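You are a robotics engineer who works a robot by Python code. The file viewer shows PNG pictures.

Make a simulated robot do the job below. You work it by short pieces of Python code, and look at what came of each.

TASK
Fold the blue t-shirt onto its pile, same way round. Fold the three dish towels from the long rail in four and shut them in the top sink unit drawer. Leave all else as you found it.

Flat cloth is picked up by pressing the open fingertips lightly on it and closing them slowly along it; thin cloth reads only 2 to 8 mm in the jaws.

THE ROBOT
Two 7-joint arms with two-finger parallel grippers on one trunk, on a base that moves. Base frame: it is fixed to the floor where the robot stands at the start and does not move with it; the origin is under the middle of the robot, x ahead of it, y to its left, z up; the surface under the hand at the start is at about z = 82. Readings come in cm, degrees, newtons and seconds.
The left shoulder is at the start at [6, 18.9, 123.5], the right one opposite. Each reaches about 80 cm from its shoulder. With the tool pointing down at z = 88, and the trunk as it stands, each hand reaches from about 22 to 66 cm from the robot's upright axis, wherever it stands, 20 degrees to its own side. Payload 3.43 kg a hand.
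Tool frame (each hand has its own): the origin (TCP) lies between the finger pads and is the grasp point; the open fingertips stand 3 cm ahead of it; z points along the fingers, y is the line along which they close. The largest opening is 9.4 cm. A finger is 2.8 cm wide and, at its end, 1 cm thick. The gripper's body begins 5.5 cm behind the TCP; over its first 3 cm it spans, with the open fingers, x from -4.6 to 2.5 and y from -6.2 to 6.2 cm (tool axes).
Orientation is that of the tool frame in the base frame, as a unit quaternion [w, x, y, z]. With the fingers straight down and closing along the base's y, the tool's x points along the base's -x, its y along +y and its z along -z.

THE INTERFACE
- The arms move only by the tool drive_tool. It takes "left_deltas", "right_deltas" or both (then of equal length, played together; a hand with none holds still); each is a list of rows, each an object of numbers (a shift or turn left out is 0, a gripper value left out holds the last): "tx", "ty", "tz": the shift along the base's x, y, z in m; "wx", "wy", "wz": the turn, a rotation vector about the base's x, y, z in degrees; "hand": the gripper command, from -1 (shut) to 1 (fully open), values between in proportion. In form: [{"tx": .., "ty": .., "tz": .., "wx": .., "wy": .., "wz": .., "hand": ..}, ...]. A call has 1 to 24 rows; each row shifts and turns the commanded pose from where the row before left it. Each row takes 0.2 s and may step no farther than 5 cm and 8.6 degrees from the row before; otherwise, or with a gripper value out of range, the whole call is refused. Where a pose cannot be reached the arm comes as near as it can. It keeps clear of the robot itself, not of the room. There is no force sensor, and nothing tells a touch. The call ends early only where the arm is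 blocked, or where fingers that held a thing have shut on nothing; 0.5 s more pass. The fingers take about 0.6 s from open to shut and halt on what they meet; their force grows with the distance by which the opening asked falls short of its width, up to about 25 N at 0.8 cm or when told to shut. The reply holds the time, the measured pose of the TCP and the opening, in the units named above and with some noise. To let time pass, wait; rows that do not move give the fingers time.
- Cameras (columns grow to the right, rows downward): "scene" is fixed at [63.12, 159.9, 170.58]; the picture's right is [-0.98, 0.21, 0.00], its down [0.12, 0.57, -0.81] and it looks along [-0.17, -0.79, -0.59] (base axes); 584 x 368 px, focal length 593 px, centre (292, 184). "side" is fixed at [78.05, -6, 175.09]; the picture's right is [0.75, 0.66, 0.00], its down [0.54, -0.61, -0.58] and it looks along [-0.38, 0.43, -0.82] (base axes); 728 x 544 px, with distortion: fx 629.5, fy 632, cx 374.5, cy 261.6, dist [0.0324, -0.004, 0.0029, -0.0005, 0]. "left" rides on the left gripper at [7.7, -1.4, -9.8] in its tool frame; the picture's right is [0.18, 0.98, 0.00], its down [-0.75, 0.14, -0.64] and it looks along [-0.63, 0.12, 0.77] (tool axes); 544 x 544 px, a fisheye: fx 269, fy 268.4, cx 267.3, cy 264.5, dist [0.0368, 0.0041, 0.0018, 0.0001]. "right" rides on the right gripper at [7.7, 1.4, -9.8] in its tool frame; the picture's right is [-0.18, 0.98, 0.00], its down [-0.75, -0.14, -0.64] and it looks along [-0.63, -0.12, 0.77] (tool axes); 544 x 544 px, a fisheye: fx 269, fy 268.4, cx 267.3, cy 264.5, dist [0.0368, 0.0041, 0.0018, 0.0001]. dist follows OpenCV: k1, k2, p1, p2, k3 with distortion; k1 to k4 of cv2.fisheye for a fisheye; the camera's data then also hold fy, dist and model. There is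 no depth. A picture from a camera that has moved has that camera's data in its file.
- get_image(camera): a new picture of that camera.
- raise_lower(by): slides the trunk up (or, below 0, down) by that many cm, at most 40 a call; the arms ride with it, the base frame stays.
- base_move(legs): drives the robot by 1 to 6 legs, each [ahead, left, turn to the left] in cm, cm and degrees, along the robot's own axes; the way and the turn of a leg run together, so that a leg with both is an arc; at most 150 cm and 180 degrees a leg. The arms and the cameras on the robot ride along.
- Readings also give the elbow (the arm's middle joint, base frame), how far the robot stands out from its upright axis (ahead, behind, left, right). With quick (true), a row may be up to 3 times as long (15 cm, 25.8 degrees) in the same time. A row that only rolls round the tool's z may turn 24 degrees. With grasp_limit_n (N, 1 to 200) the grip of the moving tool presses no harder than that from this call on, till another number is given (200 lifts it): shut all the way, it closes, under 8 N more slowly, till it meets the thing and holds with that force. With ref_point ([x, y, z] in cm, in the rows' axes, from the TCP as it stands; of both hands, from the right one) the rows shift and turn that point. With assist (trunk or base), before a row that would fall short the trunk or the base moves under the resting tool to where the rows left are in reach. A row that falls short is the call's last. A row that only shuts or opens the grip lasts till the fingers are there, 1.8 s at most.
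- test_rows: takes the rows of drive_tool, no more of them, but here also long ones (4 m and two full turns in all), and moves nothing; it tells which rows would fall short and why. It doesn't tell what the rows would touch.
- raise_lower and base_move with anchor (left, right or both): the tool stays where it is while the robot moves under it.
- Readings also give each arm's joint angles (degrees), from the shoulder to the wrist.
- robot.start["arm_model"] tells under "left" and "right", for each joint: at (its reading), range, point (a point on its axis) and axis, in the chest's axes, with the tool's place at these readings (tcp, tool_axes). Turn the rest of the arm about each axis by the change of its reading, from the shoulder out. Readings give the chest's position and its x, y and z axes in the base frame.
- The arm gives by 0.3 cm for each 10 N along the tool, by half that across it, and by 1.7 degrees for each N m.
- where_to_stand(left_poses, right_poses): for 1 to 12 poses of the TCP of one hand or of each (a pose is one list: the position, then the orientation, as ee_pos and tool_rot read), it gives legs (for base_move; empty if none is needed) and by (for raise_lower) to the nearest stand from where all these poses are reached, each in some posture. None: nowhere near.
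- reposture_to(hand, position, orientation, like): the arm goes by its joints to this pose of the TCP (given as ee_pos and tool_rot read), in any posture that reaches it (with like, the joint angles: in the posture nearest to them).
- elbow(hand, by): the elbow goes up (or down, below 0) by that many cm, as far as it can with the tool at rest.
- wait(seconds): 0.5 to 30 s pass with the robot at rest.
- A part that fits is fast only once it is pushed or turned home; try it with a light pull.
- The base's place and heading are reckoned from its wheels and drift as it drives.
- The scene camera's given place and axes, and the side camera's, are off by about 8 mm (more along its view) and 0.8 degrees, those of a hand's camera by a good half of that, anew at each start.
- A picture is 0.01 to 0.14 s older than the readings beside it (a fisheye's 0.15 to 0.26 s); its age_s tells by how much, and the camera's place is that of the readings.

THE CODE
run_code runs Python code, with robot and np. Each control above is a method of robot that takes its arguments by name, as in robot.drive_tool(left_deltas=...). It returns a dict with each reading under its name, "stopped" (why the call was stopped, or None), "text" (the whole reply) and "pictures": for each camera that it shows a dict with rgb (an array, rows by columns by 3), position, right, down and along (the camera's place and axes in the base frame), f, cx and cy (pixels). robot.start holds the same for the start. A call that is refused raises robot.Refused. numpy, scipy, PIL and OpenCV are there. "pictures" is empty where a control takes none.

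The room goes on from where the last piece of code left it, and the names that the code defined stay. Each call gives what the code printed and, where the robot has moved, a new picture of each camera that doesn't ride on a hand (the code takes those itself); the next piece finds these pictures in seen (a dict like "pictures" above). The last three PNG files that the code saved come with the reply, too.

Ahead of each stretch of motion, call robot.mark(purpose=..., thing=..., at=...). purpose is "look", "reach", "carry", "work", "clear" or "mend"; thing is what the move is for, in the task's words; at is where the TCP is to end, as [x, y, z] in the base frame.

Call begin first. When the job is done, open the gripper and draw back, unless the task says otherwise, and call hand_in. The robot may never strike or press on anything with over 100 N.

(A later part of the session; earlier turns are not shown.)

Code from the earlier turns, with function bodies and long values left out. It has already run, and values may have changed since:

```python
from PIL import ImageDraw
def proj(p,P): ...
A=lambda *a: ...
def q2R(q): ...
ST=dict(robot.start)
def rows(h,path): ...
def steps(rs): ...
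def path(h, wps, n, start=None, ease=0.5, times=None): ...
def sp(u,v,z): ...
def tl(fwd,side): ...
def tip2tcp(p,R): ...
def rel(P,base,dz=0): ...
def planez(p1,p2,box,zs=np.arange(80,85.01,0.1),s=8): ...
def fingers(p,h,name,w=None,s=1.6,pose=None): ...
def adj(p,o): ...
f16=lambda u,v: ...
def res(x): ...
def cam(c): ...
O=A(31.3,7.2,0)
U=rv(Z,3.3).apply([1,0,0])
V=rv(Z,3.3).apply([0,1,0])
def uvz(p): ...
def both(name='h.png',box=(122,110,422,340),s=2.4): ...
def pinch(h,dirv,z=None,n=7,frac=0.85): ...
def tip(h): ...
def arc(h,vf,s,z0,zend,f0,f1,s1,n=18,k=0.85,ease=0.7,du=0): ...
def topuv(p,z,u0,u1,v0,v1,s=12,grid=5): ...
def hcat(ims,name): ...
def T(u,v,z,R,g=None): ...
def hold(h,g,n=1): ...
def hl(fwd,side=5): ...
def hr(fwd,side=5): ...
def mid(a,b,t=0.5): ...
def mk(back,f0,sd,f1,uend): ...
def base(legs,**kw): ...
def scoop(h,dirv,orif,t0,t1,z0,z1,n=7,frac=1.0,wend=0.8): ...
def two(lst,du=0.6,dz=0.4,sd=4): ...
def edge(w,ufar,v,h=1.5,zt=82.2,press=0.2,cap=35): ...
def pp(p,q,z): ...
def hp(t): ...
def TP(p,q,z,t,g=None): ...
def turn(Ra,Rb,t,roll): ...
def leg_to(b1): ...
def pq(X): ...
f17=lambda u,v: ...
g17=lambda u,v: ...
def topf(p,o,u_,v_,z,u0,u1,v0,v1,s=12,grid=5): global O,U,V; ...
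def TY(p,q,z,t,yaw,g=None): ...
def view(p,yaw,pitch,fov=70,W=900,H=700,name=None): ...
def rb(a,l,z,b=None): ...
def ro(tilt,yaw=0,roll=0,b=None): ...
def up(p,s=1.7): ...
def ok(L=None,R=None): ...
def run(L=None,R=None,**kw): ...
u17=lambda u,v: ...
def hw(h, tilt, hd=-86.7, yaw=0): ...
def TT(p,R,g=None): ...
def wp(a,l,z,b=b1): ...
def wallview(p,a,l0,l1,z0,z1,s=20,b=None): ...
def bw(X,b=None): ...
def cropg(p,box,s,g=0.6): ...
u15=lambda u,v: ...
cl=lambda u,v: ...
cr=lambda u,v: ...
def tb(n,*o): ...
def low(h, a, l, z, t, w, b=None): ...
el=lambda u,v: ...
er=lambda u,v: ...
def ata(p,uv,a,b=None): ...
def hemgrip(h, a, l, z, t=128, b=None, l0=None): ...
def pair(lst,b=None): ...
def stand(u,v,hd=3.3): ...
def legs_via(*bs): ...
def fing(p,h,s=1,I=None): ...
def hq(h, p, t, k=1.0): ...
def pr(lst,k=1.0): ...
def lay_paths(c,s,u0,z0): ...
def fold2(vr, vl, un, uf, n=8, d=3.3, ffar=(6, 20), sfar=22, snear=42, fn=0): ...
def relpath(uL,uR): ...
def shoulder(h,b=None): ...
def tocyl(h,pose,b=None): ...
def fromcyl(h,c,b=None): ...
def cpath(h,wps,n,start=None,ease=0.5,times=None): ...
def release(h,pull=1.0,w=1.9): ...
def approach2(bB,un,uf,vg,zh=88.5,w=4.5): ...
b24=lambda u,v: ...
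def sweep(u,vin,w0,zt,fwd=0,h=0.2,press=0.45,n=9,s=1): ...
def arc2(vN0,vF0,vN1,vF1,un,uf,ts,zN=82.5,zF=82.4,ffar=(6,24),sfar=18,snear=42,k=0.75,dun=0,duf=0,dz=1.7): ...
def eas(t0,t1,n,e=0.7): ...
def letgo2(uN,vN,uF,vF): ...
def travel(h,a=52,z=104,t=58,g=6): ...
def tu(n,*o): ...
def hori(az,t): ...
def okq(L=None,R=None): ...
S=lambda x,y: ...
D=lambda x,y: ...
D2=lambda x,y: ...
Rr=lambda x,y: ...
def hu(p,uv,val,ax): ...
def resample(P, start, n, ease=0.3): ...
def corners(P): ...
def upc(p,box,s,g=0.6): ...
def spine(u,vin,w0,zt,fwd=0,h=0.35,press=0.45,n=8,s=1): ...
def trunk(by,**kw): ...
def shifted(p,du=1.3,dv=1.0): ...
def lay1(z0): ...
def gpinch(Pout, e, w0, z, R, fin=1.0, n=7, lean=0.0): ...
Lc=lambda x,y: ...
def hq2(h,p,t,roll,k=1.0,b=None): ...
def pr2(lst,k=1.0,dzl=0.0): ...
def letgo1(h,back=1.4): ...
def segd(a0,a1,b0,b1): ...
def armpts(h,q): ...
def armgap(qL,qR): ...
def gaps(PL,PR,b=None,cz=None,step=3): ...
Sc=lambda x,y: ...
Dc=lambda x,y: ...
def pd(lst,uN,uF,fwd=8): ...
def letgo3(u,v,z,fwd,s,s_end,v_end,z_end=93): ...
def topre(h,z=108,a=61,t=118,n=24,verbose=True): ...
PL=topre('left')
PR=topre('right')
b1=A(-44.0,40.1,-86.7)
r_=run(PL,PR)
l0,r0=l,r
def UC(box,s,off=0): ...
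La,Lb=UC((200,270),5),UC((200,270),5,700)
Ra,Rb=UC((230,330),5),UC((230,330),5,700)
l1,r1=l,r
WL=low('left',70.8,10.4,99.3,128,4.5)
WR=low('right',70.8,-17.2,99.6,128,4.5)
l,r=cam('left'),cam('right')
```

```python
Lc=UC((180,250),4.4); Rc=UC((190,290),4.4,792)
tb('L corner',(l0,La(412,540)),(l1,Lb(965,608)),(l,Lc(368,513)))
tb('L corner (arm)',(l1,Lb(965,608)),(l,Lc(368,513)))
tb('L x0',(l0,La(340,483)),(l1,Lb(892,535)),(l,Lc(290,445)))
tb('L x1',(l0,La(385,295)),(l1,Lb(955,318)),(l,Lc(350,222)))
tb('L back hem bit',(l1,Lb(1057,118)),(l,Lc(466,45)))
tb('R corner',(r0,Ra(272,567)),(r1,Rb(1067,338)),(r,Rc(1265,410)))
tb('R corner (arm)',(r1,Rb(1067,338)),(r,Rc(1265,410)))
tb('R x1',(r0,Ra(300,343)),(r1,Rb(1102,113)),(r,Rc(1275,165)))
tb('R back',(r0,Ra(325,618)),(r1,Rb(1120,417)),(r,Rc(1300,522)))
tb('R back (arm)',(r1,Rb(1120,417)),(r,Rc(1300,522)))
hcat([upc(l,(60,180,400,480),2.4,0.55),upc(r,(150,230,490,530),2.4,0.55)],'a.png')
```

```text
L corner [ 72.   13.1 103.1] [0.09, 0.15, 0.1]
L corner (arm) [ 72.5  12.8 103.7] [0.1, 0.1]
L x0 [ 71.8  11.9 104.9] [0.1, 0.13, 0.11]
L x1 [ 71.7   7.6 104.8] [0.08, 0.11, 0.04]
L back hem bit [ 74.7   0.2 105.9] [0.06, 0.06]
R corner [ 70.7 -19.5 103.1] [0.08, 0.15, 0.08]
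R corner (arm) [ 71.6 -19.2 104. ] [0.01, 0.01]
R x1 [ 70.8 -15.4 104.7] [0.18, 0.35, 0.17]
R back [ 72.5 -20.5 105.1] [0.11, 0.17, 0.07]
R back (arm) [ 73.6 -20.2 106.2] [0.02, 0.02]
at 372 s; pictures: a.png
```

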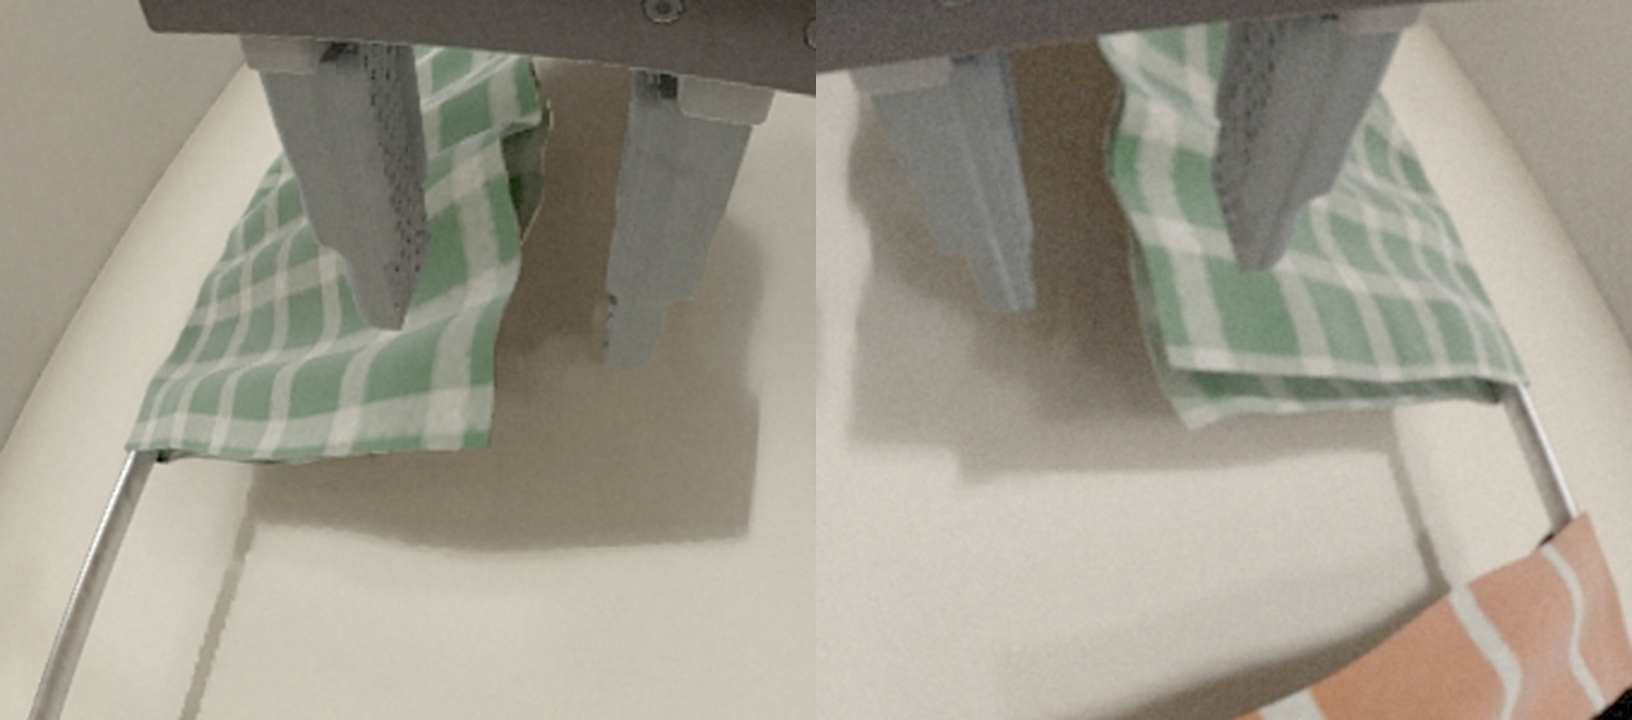

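```python
PL=hemgrip('left',72.3,10.5,103.3); PR=hemgrip('right',71.2,-17.0,103.5)
robot.mark(purpose='reach',thing='green checked dish towel',at=list(map(float,PR[-1][0])))
run(PL,PR)
l,r=cam('left'),cam('right')
hcat([upc(l,(130,220,400,480),3,0.55),upc(r,(150,250,420,510),3,0.55)],'a.png')
```

```text
left [-29.49 -28.78 104.46] err [ 0.03 -0.08 -0.07] 0.2° z [ 0.05 -0.79  0.61] y [-0.03  0.61  0.79] w 0.2 q [-6.4, 87.0, 29.0, 37.2, 5.4, -101.2, -93.0]
right [-57.   -29.25 104.66] err [ 0.03 -0.06 -0.07] 0.2° z [ 0.05 -0.79  0.61] y [ 0.04 -0.61 -0.79] w 0.2 q [-7.1, 81.8, 47.0, 19.7, 5.3, -96.7, -93.5]
base [-46.72, 36.5, -87.1] chest z 123.82 t 374.8 stopped None
at 375 s; pictures: scene, side, a.png
```

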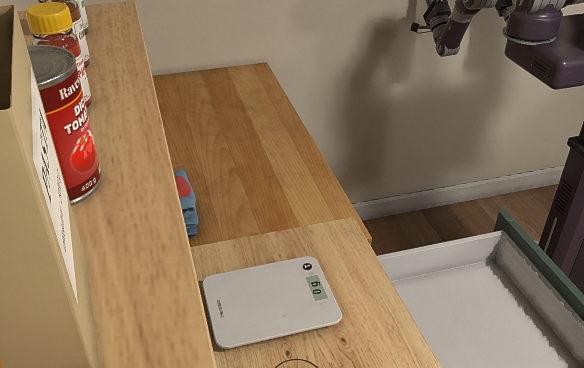

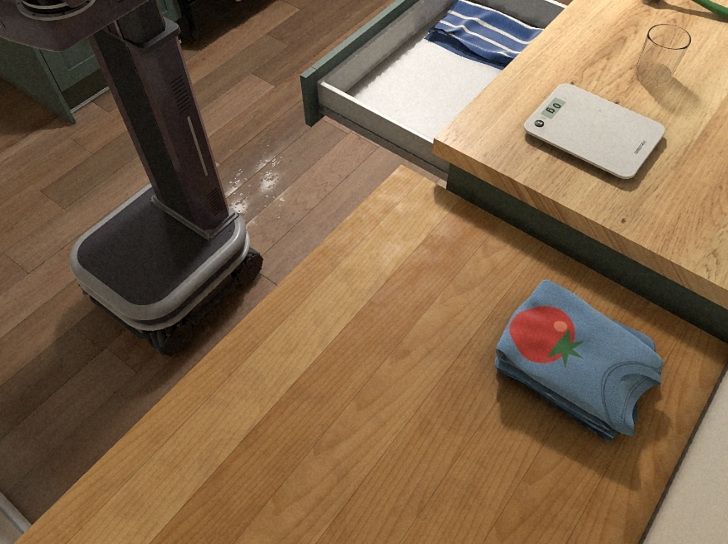

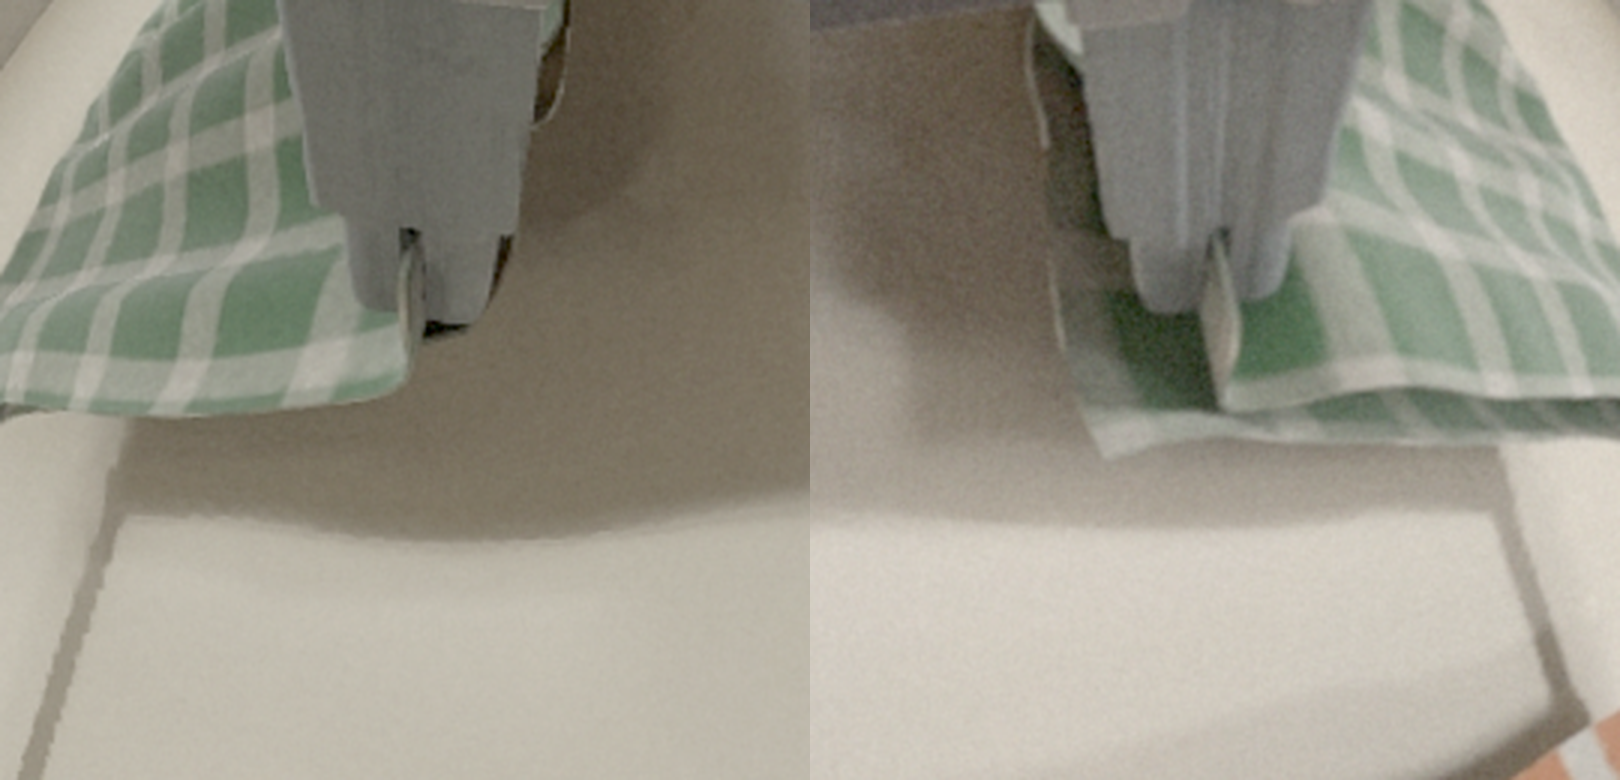

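```python
bc=A(ST['robot x, y, heading']); bc[2]=-86.7
print(bw(tip('left'),bc),bw(tip('right'),bc))
WL,WR=pair([(59,-0.3,28.2,110,0,122),(52,-0.2,29.4,123,0,104),(52,0,30.5,143,0,82)],bc)
PL=path('left',WL,20,ease=0.5); PR=path('right',WR,20,ease=0.5)
robot.mark(purpose='carry',thing='green checked dish towel',at=list(map(float,WR[-1][0])))
r_=run(PL,PR); assert not r_['stopped']
base([[-26,0,0]])
l,r=cam('left'),cam('right'); hcat([up(l,1.5),up(r,1.5)],'h.png')
```

```text
[ 68.5  13.4 106.4] [ 67.4 -14.1 106.6]
left [-28.66 -11.55 143.44] err [0.01 0.02 0.02] 0.1° z [ 0.06 -0.99 -0.14] y [ 0.01 -0.14  0.99] w 0.2 q [-8.1, -16.5, 10.5, 124.0, 23.2, -21.6, -110.5]
right [-59.07 -13.31 143.45] err [0.05 0.02 0.03] 0.4° z [ 0.06 -0.99 -0.14] y [-0.01  0.14 -0.99] w 0.2 q [-9.9, -18.4, 14.7, 121.1, 25.8, -21.5, -112.8]
base [-46.73, 36.5, -87.1] chest z 124.54 t 379.6 stopped None
left [-30.15  13.61 143.43] err [0. 0. 0.] 0.0° z [ 0.06 -0.99 -0.14] y [ 0.01 -0.14  0.99] w 0.2 q [-8.1, -16.5, 10.5, 124.0, 23.2, -21.6, -110.4]
right [-60.55  11.95 143.4 ] err [0. 0. 0.] 0.0° z [ 0.06 -0.99 -0.14] y [-0.01  0.14 -0.99] w 0.2 q [-9.9, -18.4, 14.8, 121.1, 25.9, -21.5, -112.8]
base [-48.4, 61.42, -87.2] chest z 124.53 t 382.2 stopped None
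at 382 s; pictures: scene, side, h.png
```

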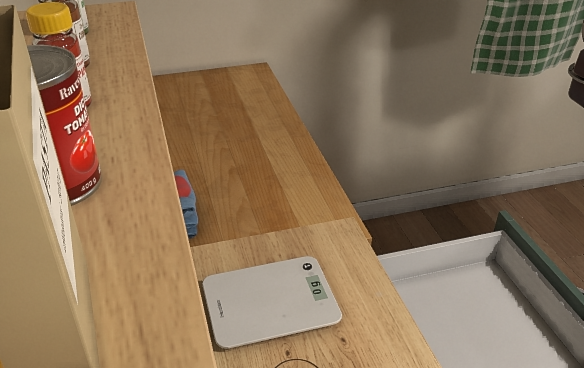

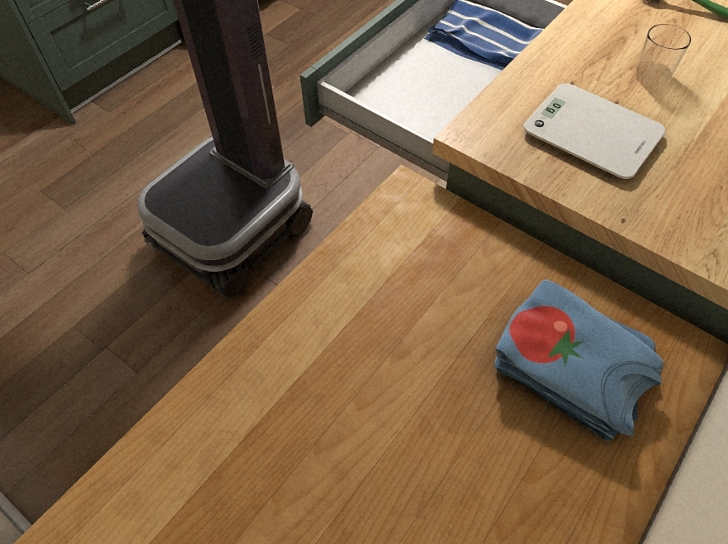

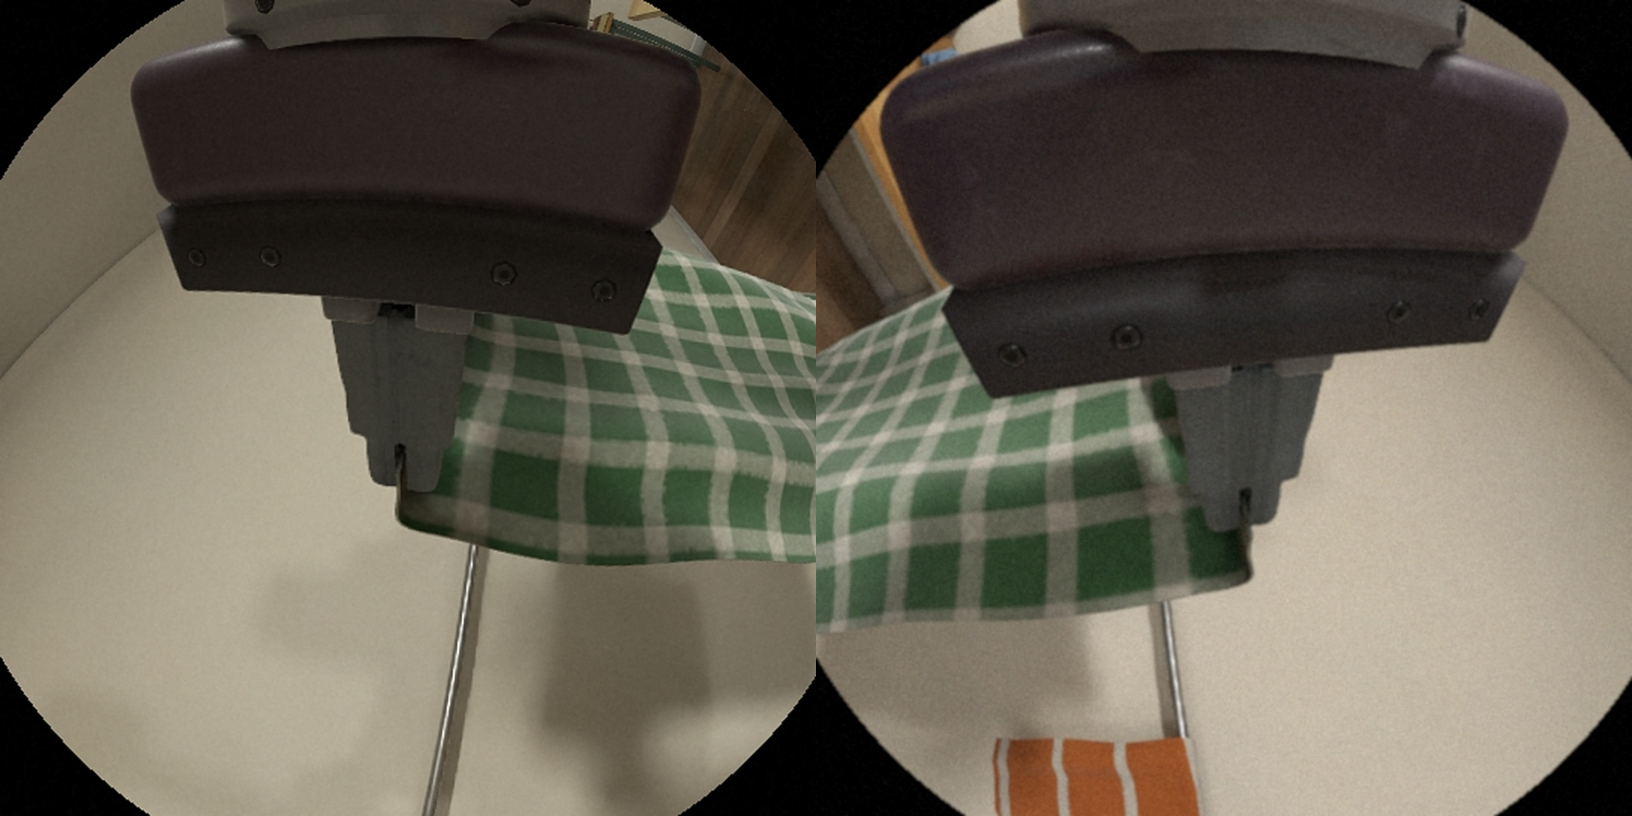

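```python
cG=28.0
robot.mark(purpose='carry',thing='green checked dish towel',at=list(map(float,sp(-12,cG-15.5,127))))
base([leg_to(stand(-68,cG))])
ROLL={'left':-90,'right':90}
WL,WR=pr2([(-10.5,cG,31.0,127,80)],k=0.7,dzl=-0.1)
r_=run(path('left',WL,9,ease=0.6),path('right',WR,9,ease=0.6))
l,r=cam('left'),cam('right'); pS3=cam('scene'); pD3=cam('side')
hcat([cropg(pS3,(270,0,420,260),3),cropg(pD3,(0,0,400,390),2)],'a.png')
```

```text
left [  9.34  51.29 143.44] err [0. 0. 0.] 0.0° z [ 0.99  0.08 -0.14] y [0.14 0.01 0.99] w 0.2 q [-8.1, -16.5, 10.5, 124.0, 23.2, -21.6, -110.4]
right [ 11.75  20.92 143.43] err [0. 0. 0.] 0.0° z [ 0.99  0.08 -0.14] y [-0.14 -0.01 -0.99] w 0.2 q [-9.9, -18.4, 14.8, 121.1, 25.9, -21.5, -112.8]
base [-38.18, 31.68, 4.0] chest z 124.53 t 386.8 stopped None
left [ 15.55  49.94 127.49] err [ 0.19 -0.06 -0.13] 0.2° z [ 0.98  0.01 -0.18] y [0.18 0.01 0.98] w 0.2 q [-7.1, 7.3, 18.7, 123.5, 4.5, -49.5, -91.7]
right [ 17.31  18.84 127.28] err [ 0.15  0.06 -0.14] 0.1° z [ 0.98  0.1  -0.17] y [-0.17 -0.01 -0.98] w 0.2 q [-2.5, 6.0, 19.7, 124.7, 1.4, -50.6, -90.4]
base [-38.19, 31.68, 4.0] chest z 124.14 t 389.0 stopped None
at 389 s; pictures: scene, side, a.png
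```

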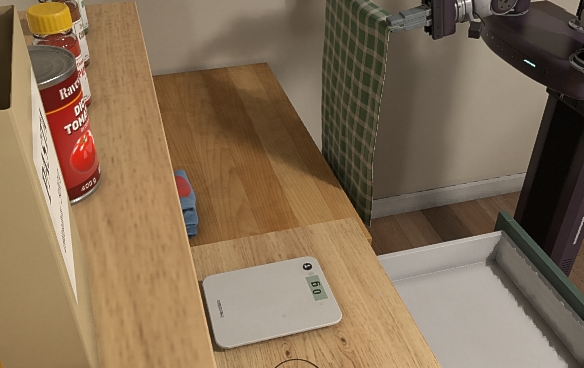

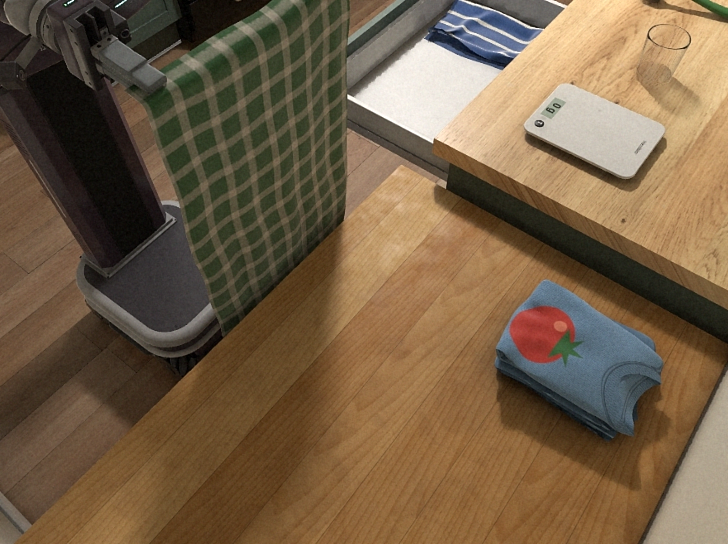

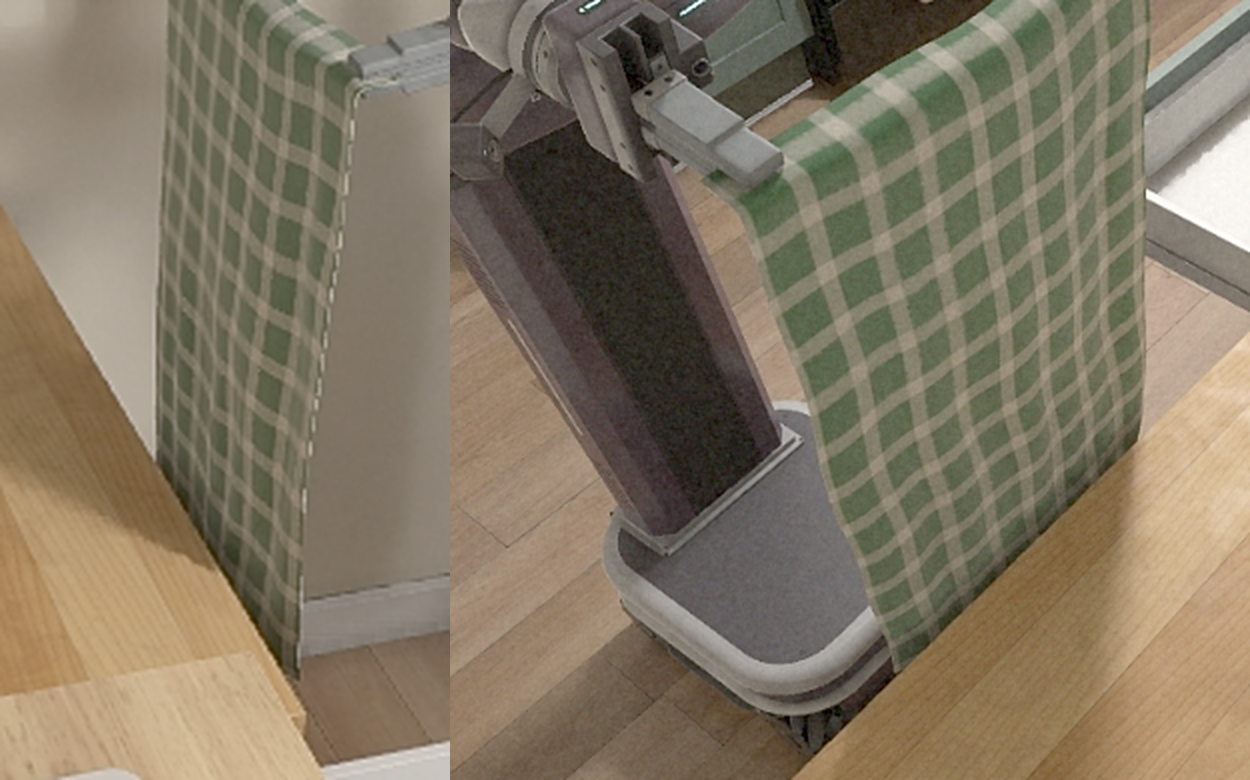

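```python
robot.mark(purpose='work',thing='green checked dish towel',at=list(map(float,sp(8,cG-15.5,127))))
base([[22,0,-0.5]])
l,r=cam('left'),cam('right'); pS3=cam('scene'); pD3=cam('side'); print(uvz(tip('left')),uvz(tip('right')))
hcat([topuv(pS3,82.2,-8,22,3,53,s=16),topuv(pD3,82.2,-8,22,3,53,s=16)],'a.png')
```

```text
left [ 38.04  51.04 127.46] err [0. 0. 0.] 0.0° z [ 0.98  0.   -0.18] y [0.18 0.01 0.98] w 0.2 q [-7.1, 7.3, 18.6, 123.4, 4.4, -49.4, -91.7]
right [ 39.55  19.86 127.31] err [0. 0. 0.] 0.0° z [ 0.98  0.09 -0.18] y [-0.18 -0.01 -0.98] w 0.2 q [-2.4, 6.0, 19.6, 124.6, 1.0, -50.1, -90.2]
base [-16.0, 33.56, 3.9] chest z 124.12 t 391.5 stopped None
[ 12.2   43.21 126.93] [ 11.92  12.27 126.78]
at 392 s; pictures: scene, side, a.png
```

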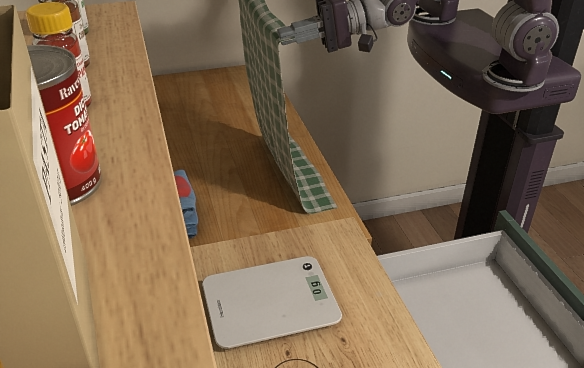

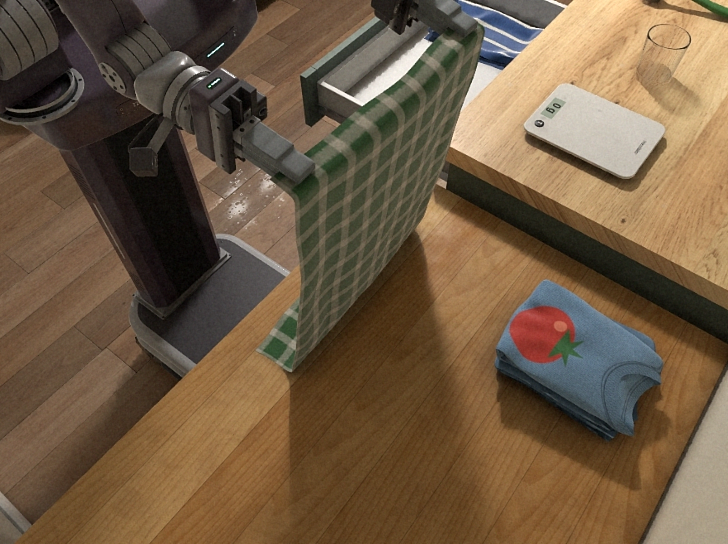

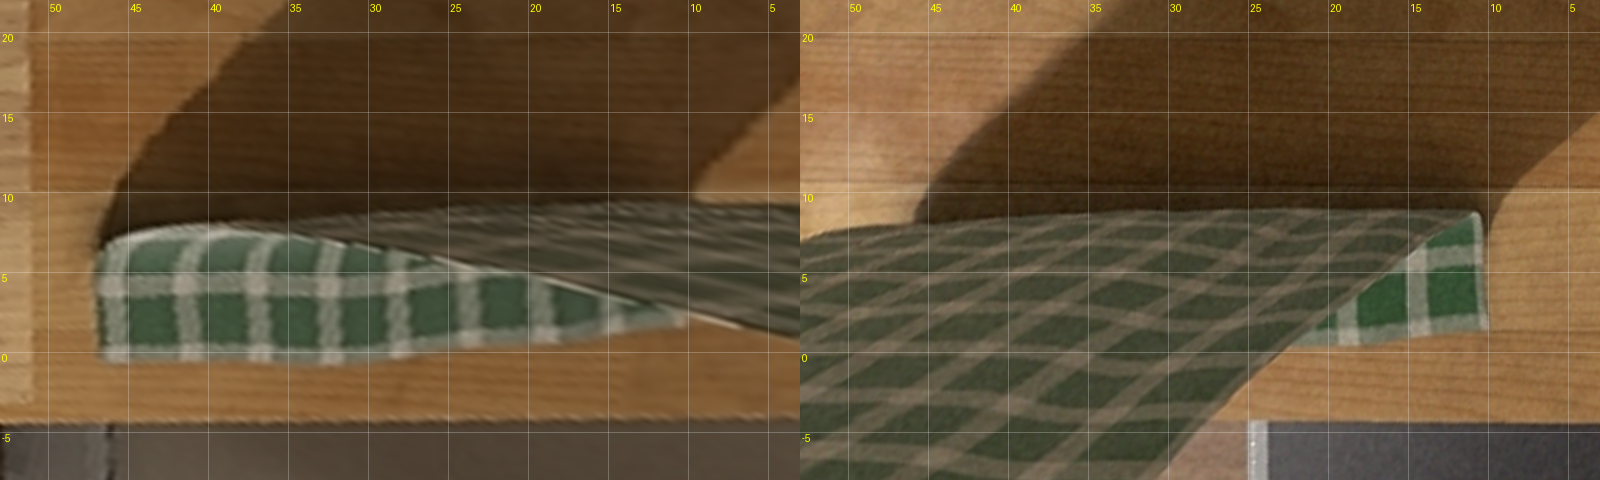

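```python
def ov(p,h,half=22,s=9):
    P,R=A(ST[h+'_ee_pos']),q2R(ST[h+'_tool_rot']); w=ST[h+'_gripper_width']
    pts=proj(p,[P+R.apply([x,y*(w/2+1),3]) for x,y in((1.3,-1),(1.3,1),(-1.3,1),(-1.3,-1))]); c=pts.mean(0).round().astype(int)
    box=(c[0]-half,c[1]-half,c[0]+half,c[1]+half); I=cropg(p,box,s,0.8); D=ImageDraw.Draw(I)
    q=[tuple((x-box[:2]+0.5)*s) for x in pts]; D.line(q+[q[0]],fill=(255,0,0),width=2); return I
hcat([ov(pD3,'left'),ov(pD3,'right'),ov(pS3,'left'),ov(pS3,'right')],'a.png')
hcat([topuv(l,82.4,-8,22,3,53,s=16),topuv(r,82.2,-8,22,3,53,s=16)],'b.png')
```

```text
at 392 s; pictures: a.png, b.png
```

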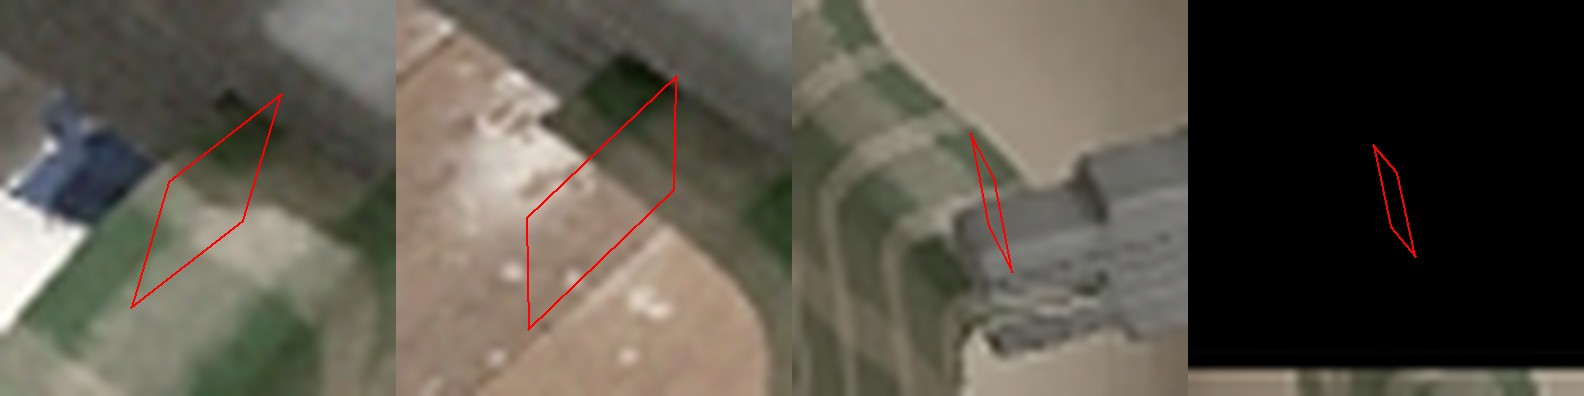

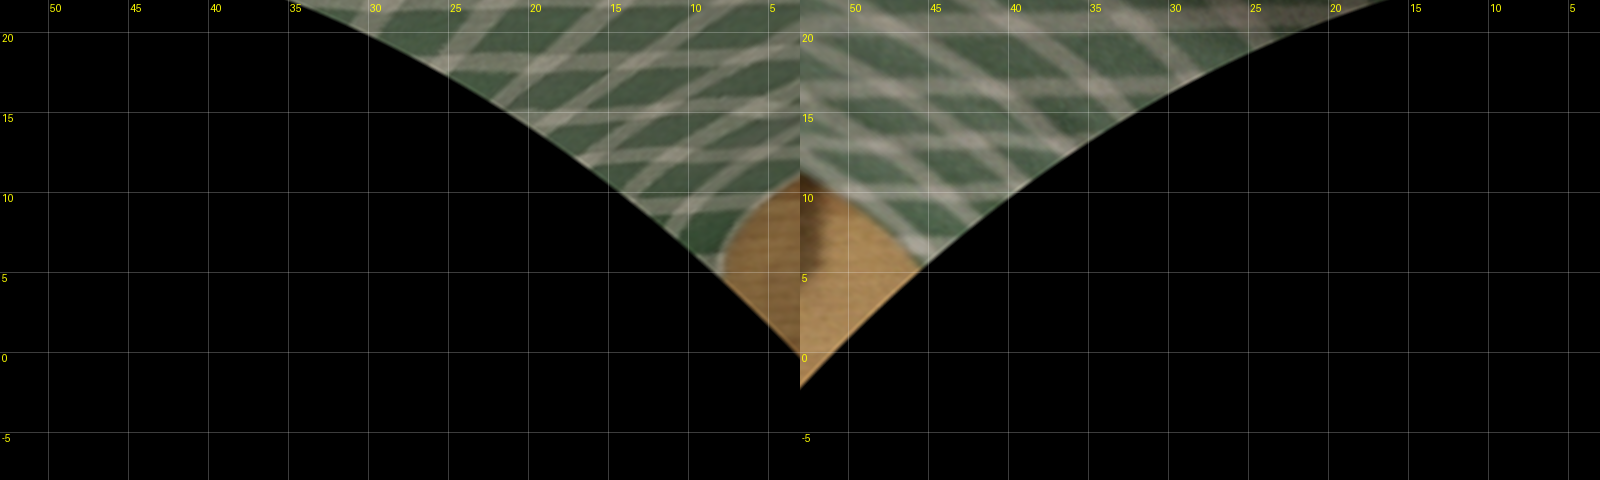

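```python
hcat([ov(pD3,'left',40,5),ov(pD3,'right',40,5),ov(pS3,'left',30,6.6)],'a.png')
def tipc(p,h):
    P,R=A(ST[h+'_ee_pos']),q2R(ST[h+'_tool_rot']); w=ST[h+'_gripper_width']
    return proj(p,[P+R.apply([x,y*(w/2+1),3]) for x,y in((1.3,-1),(1.3,1),(-1.3,1),(-1.3,-1))]).round(1)
print(tipc(pD3,'left').tolist(),tipc(pD3,'right').tolist(),tipc(pS3,'left').tolist())
```

```text
[[449.5, 41.0], [453.8, 27.0], [441.2, 36.8], [437.2, 50.7]] [[268.0, 189.7], [268.2, 202.1], [284.4, 186.5], [284.7, 174.0]] [[283.0, 35.8], [281.0, 25.3], [278.4, 20.3], [280.3, 30.7]]
at 392 s; pictures: a.png
```

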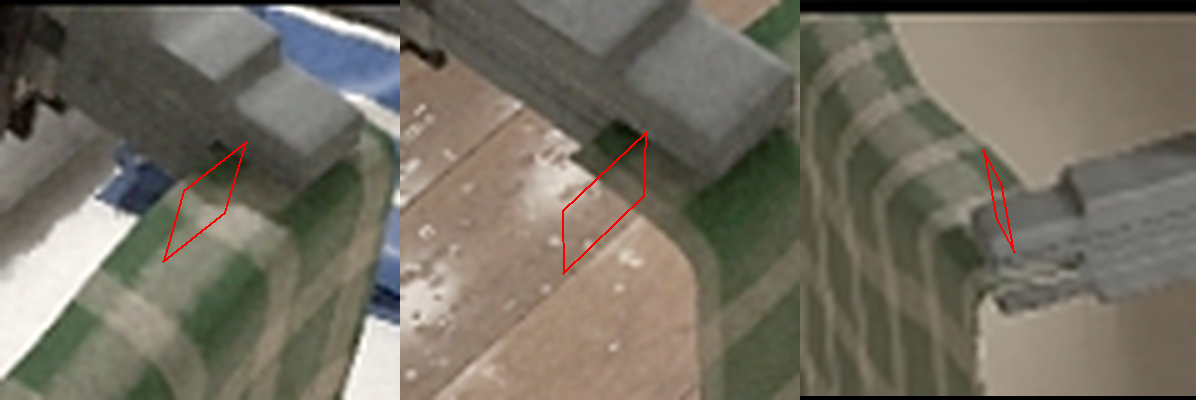

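```python
cL=tipc(pD3,'left').mean(0)+A(25,-7); cR=tipc(pD3,'right').mean(0)+A(29,-12); cS=tipc(pS3,'left').mean(0)+A(-2.3,8.3)
X=tu('left tip true',(pD3,cL),(pS3,cS)); print('told',uvz(tip('left')).round(1))
print('right true at told z',hu(pD3,cR,uvz(X)[2]-0.15,2),'told',uvz(tip('right')).round(1))
```

```text
left tip true [ 13.6  46.7 126.7] [0.1, 0.1]
told [ 12.2  43.2 126.9]
right true at told z [ 13.   15.5 126.5] told [ 11.9  12.3 126.8]
at 392 s; pictures: none, as the robot has not moved
```

```python
if 'O0' not in globals(): O0=O.copy(); cam0=cam; DR=np.zeros(3)
def setdrift(du,dv):
    global O,DR
    DR=DR+du*U+dv*V; O=O0-DR
def cam(c):
    p=cam0(c)
    if c in('scene','side'): p['position']=A(p['position'])-DR
    return p
setdrift(1.25,3.35)
print(uvz(tip('left')),uvz(tip('right')),uvz(A(*ST['robot x, y, heading'][:2],0)))
def axis(lst,Hu,Hv,ang,sep,k=0.7):
    t=np.tan(np.radians(ang))
    return pr2([(Hu+s,Hv+t*s+dv,sep,z,tl_,-t*sep/2) for s,z,tl_,dv in lst],k=k)
HG=(0.4,28.55,3.0)
WL,WR=axis([(18,119.5,78,1.4),(25,111,76,0.9),(30.5,103.5,74,0.4)],*HG,31.3)
PL=path('left',WL,14,ease=0.6); PR=path('right',WR,14,ease=0.6)
robot.mark(purpose='work',thing='green checked dish towel',at=list(map(float,WR[-1][0])))
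r_=run(PL,PR)
l,r=cam('left'),cam('right'); pS3=cam('scene'); pD3=cam('side')
hcat([topuv(pS3,82.2,-6,38,3,53,s=14),topuv(pD3,82.2,-6,38,3,53,s=14)],'a.png')
```

```text
[ 13.45  46.56 126.93] [ 13.17  15.62 126.78] [-44.45  32.39   0.  ]
left [ 54.56  51.48 104.45] err [-0.17 -0.13 -0.08] 0.3° z [ 0.96  0.01 -0.27] y [0.27 0.02 0.96] w 0.2 q [-5.4, 59.6, 17.1, 75.0, 2.7, -46.1, -90.1]
right [ 58.    20.45 104.05] err [-0.18  0.18 -0.08] 0.1° z [ 0.96  0.07 -0.27] y [-0.27 -0.02 -0.96] w 0.2 q [-1.0, 62.1, 16.1, 71.4, 0.5, -43.8, -90.2]
base [-16.0, 33.56, 3.9] chest z 124.12 t 395.1 stopped None
at 395 s; pictures: scene, side, a.png
```

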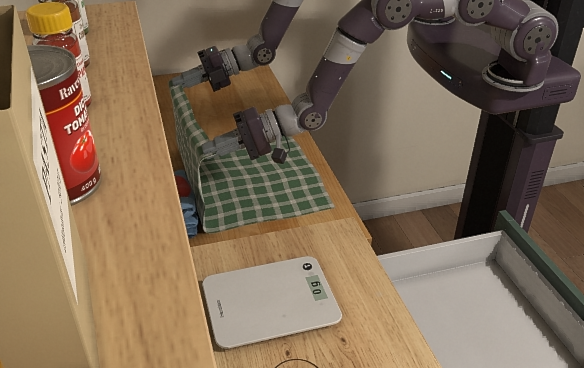

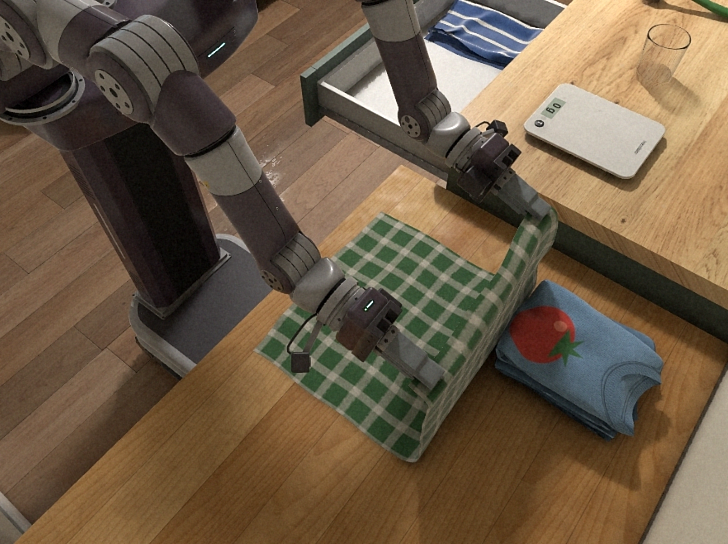

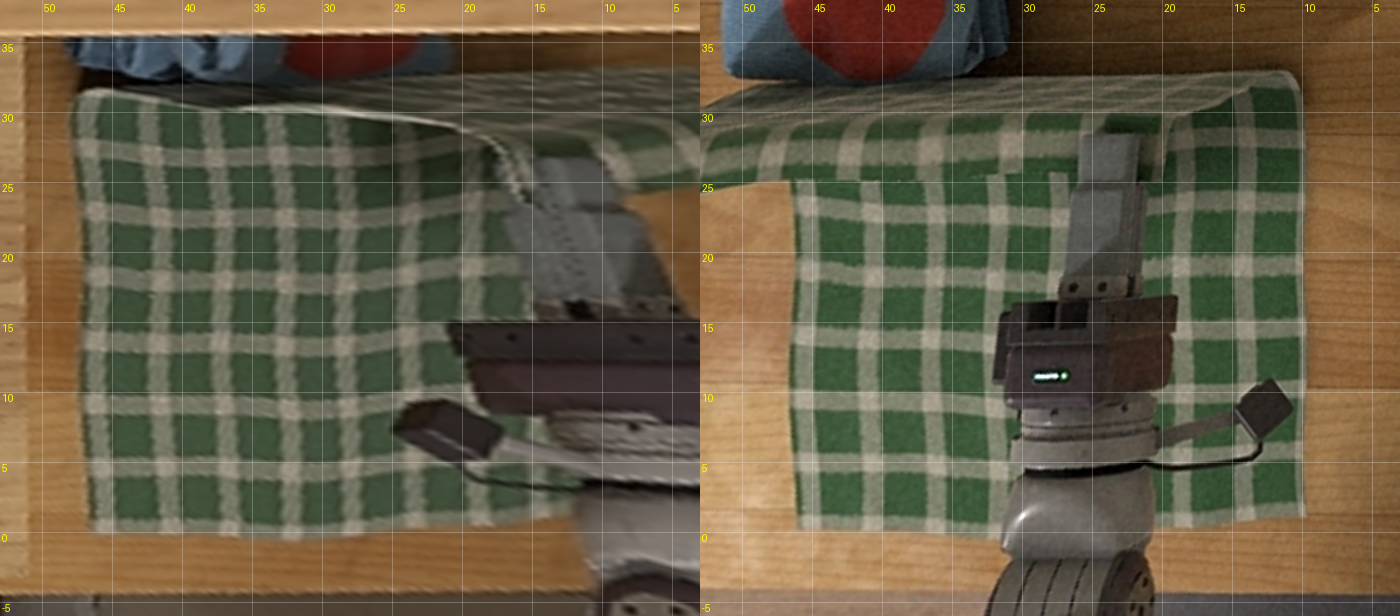

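```python
WL,WR=pr2([(0.55+s,28.2+dv,31.4,z,t,-0.45) for s,z,t,dv in [(20,100.3,72,1.0),(10.3,94.5,67,0.3),(4.6,88.3,62,0),(2.9,83.8,58,0)]],k=0.6)
PL=path('left',WL,20,ease=0.55); PR=path('right',WR,20,ease=0.55)
robot.mark(purpose='work',thing='green checked dish towel',at=list(map(float,WR[-1][0])))
r_=run(PL,PR)
l,r=cam('left'),cam('right'); pS3=cam('scene'); pD3=cam('side')
hcat([topuv(pS3,82.4,-6,38,3,53,s=14),topuv(pD3,82.4,-6,38,3,53,s=14)],'a.png'); hcat([up(l,1.5),up(r,1.5)],'h.png')
```

```text
left [27.96 47.73 85.63] err [-0.21 -0.16  0.04] 0.5° z [ 0.85 -0.04 -0.53] y [0.53 0.04 0.85] w 0.2 q [-14.3, 65.5, 40.7, 95.3, 6.5, -79.8, -83.5]
right [30.67 16.45 85.23] err [-0.21  0.08  0.04] 0.3° z [ 0.85  0.04 -0.53] y [-0.52 -0.03 -0.85] w 0.2 q [2.1, 66.2, 40.9, 94.6, -0.9, -80.1, -91.0]
base [-16.0, 33.56, 3.9] chest z 124.04 t 399.9 stopped None
at 400 s; pictures: scene, side, a.png, h.png
```

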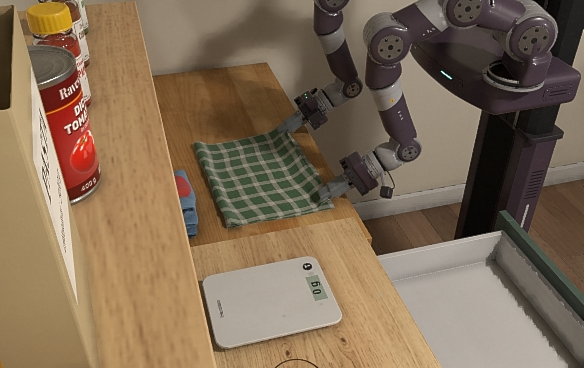

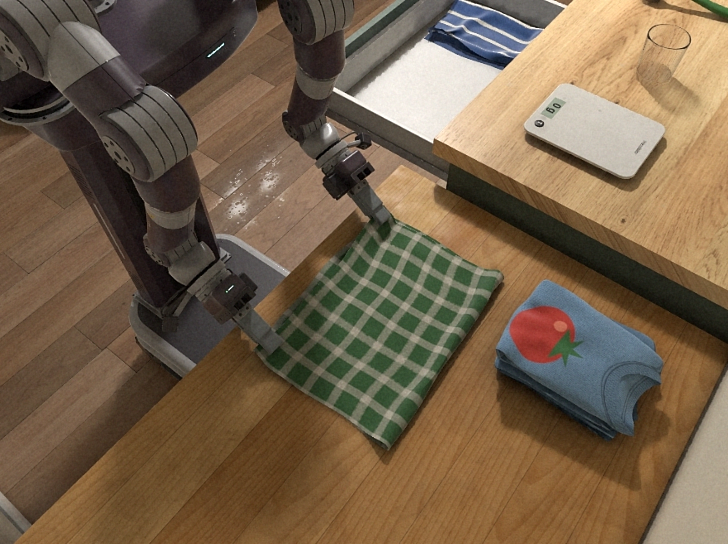

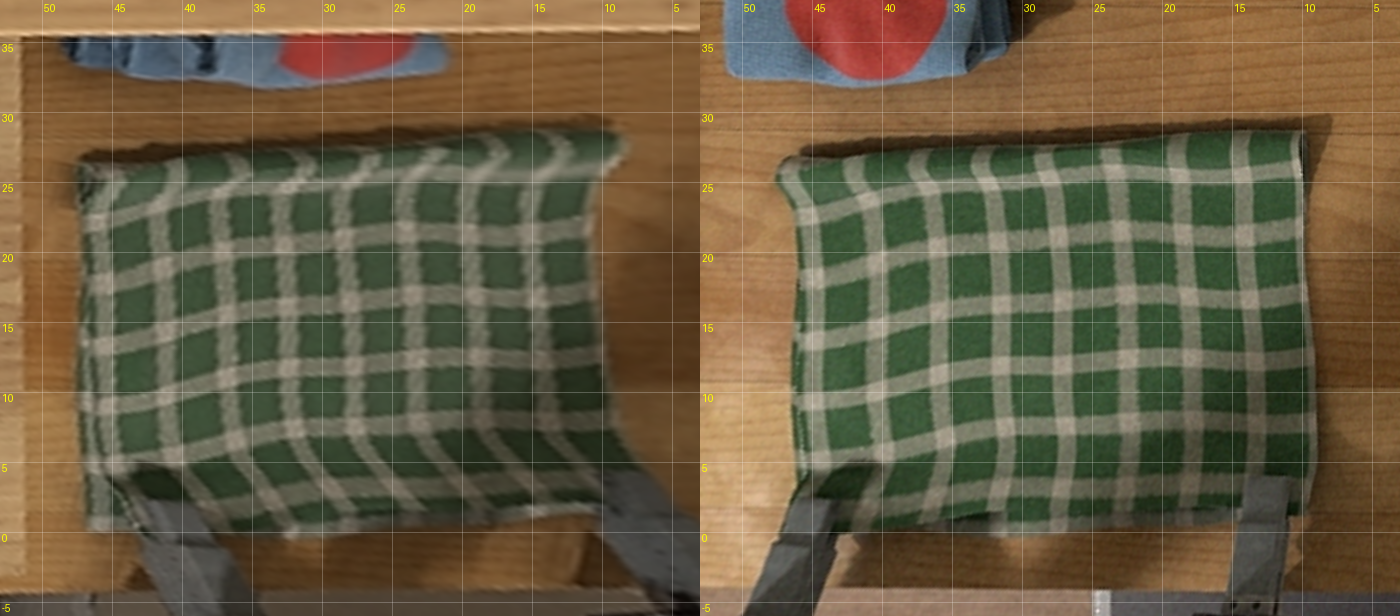

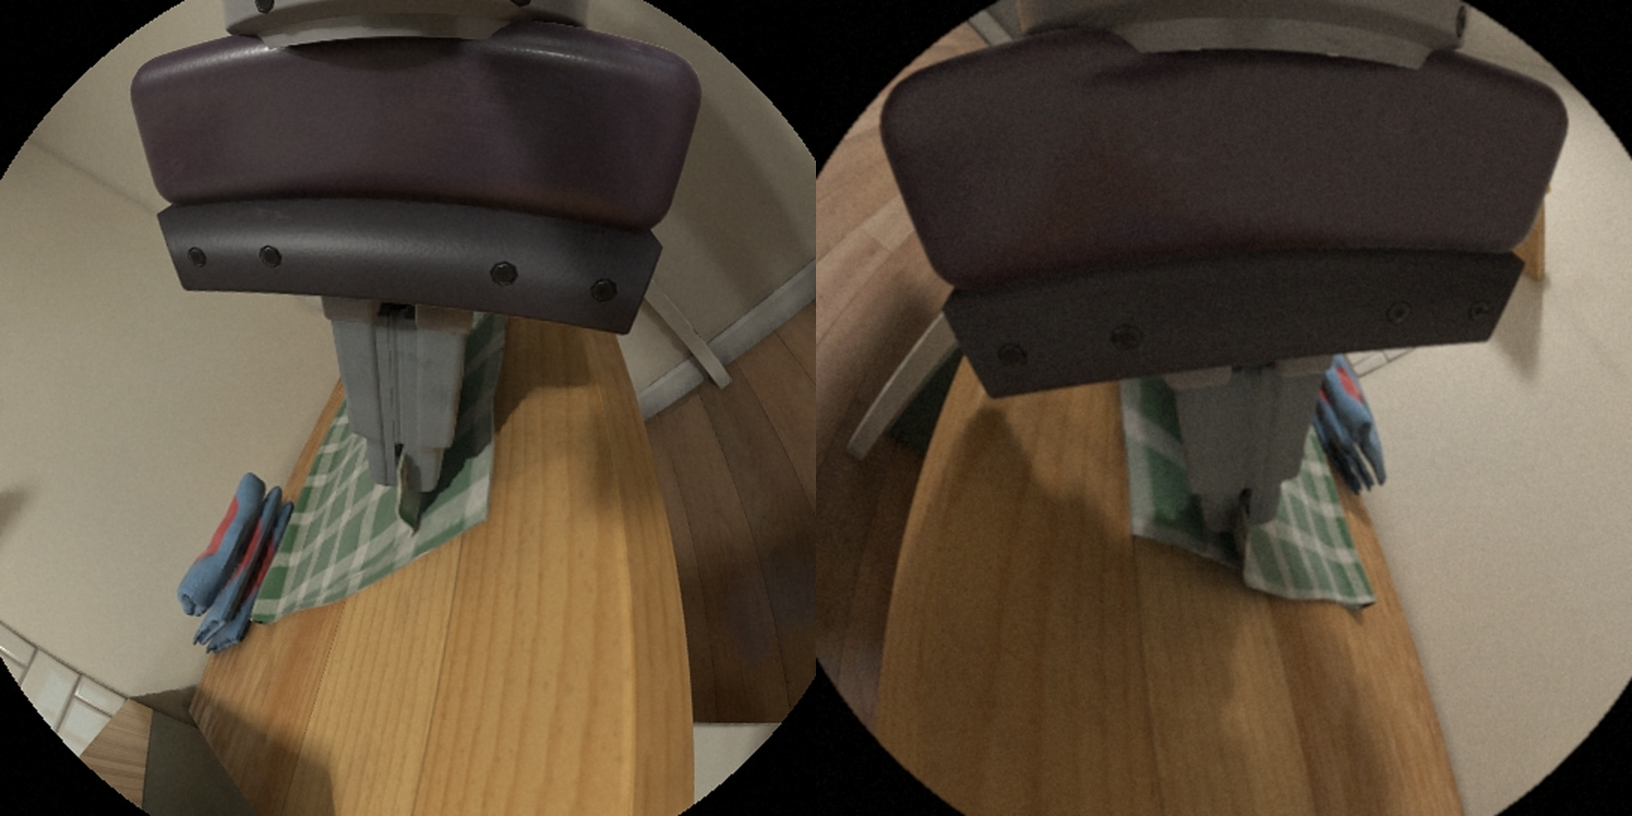

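```python
def toedge(bE,un,uf,vg,pulls=(0.8,0.1),zh=89.5):
    hL,hR=rel([T(un,vg,zh,tl(0,0),4.6),T(uf,vg,zh,tl(6,0),4.6)],bE); out=[]
    for h,hv,pu in(('left',hL,pulls[0]),('right',hR,pulls[1])):
        P0=release(h,pu)[1:]; c0=tocyl(h,P0[-1]); c1=tocyl(h,hv); got=None
        for k,dz in((0.3,3.5),(0.4,5),(0.2,3),(0.5,4),(0.3,7),(0.6,6)):
            cm=c0+(c1-c0)*k; cm[2]+=dz; cm[4]=0
            P=P0+resample(cpath(h,[(*fromcyl(h,cm),3.4),hv],150,start=P0[-1],ease=0),P0[-1],18,0.12)
            if okq(P) if h=='left' else okq(None,P): got=P; print(h,k,dz,np.round(steps(rows(h,P)),1),'min z',corners(P[6:]).reshape(-1,3)[:,2].min().round(1)); break
        if got is None: print(h,'none',np.round(steps(rows(h,P)),1))
        out.append(got)
    return out
un,uf,vg=3.7,24.8,11.3
bE=stand(-28.5,3.8,20.3)
PL,PR=toedge(bE,un,uf,vg)
if PL and PR: print(ok(PL,PR),[x[0] for x in gaps(PL,PR,step=1)])
```

```text
left 0.3 3.5 [2.6 6.5] min z 86.5
right none [2.6 7.5]
at 400 s; pictures: scene, side
```

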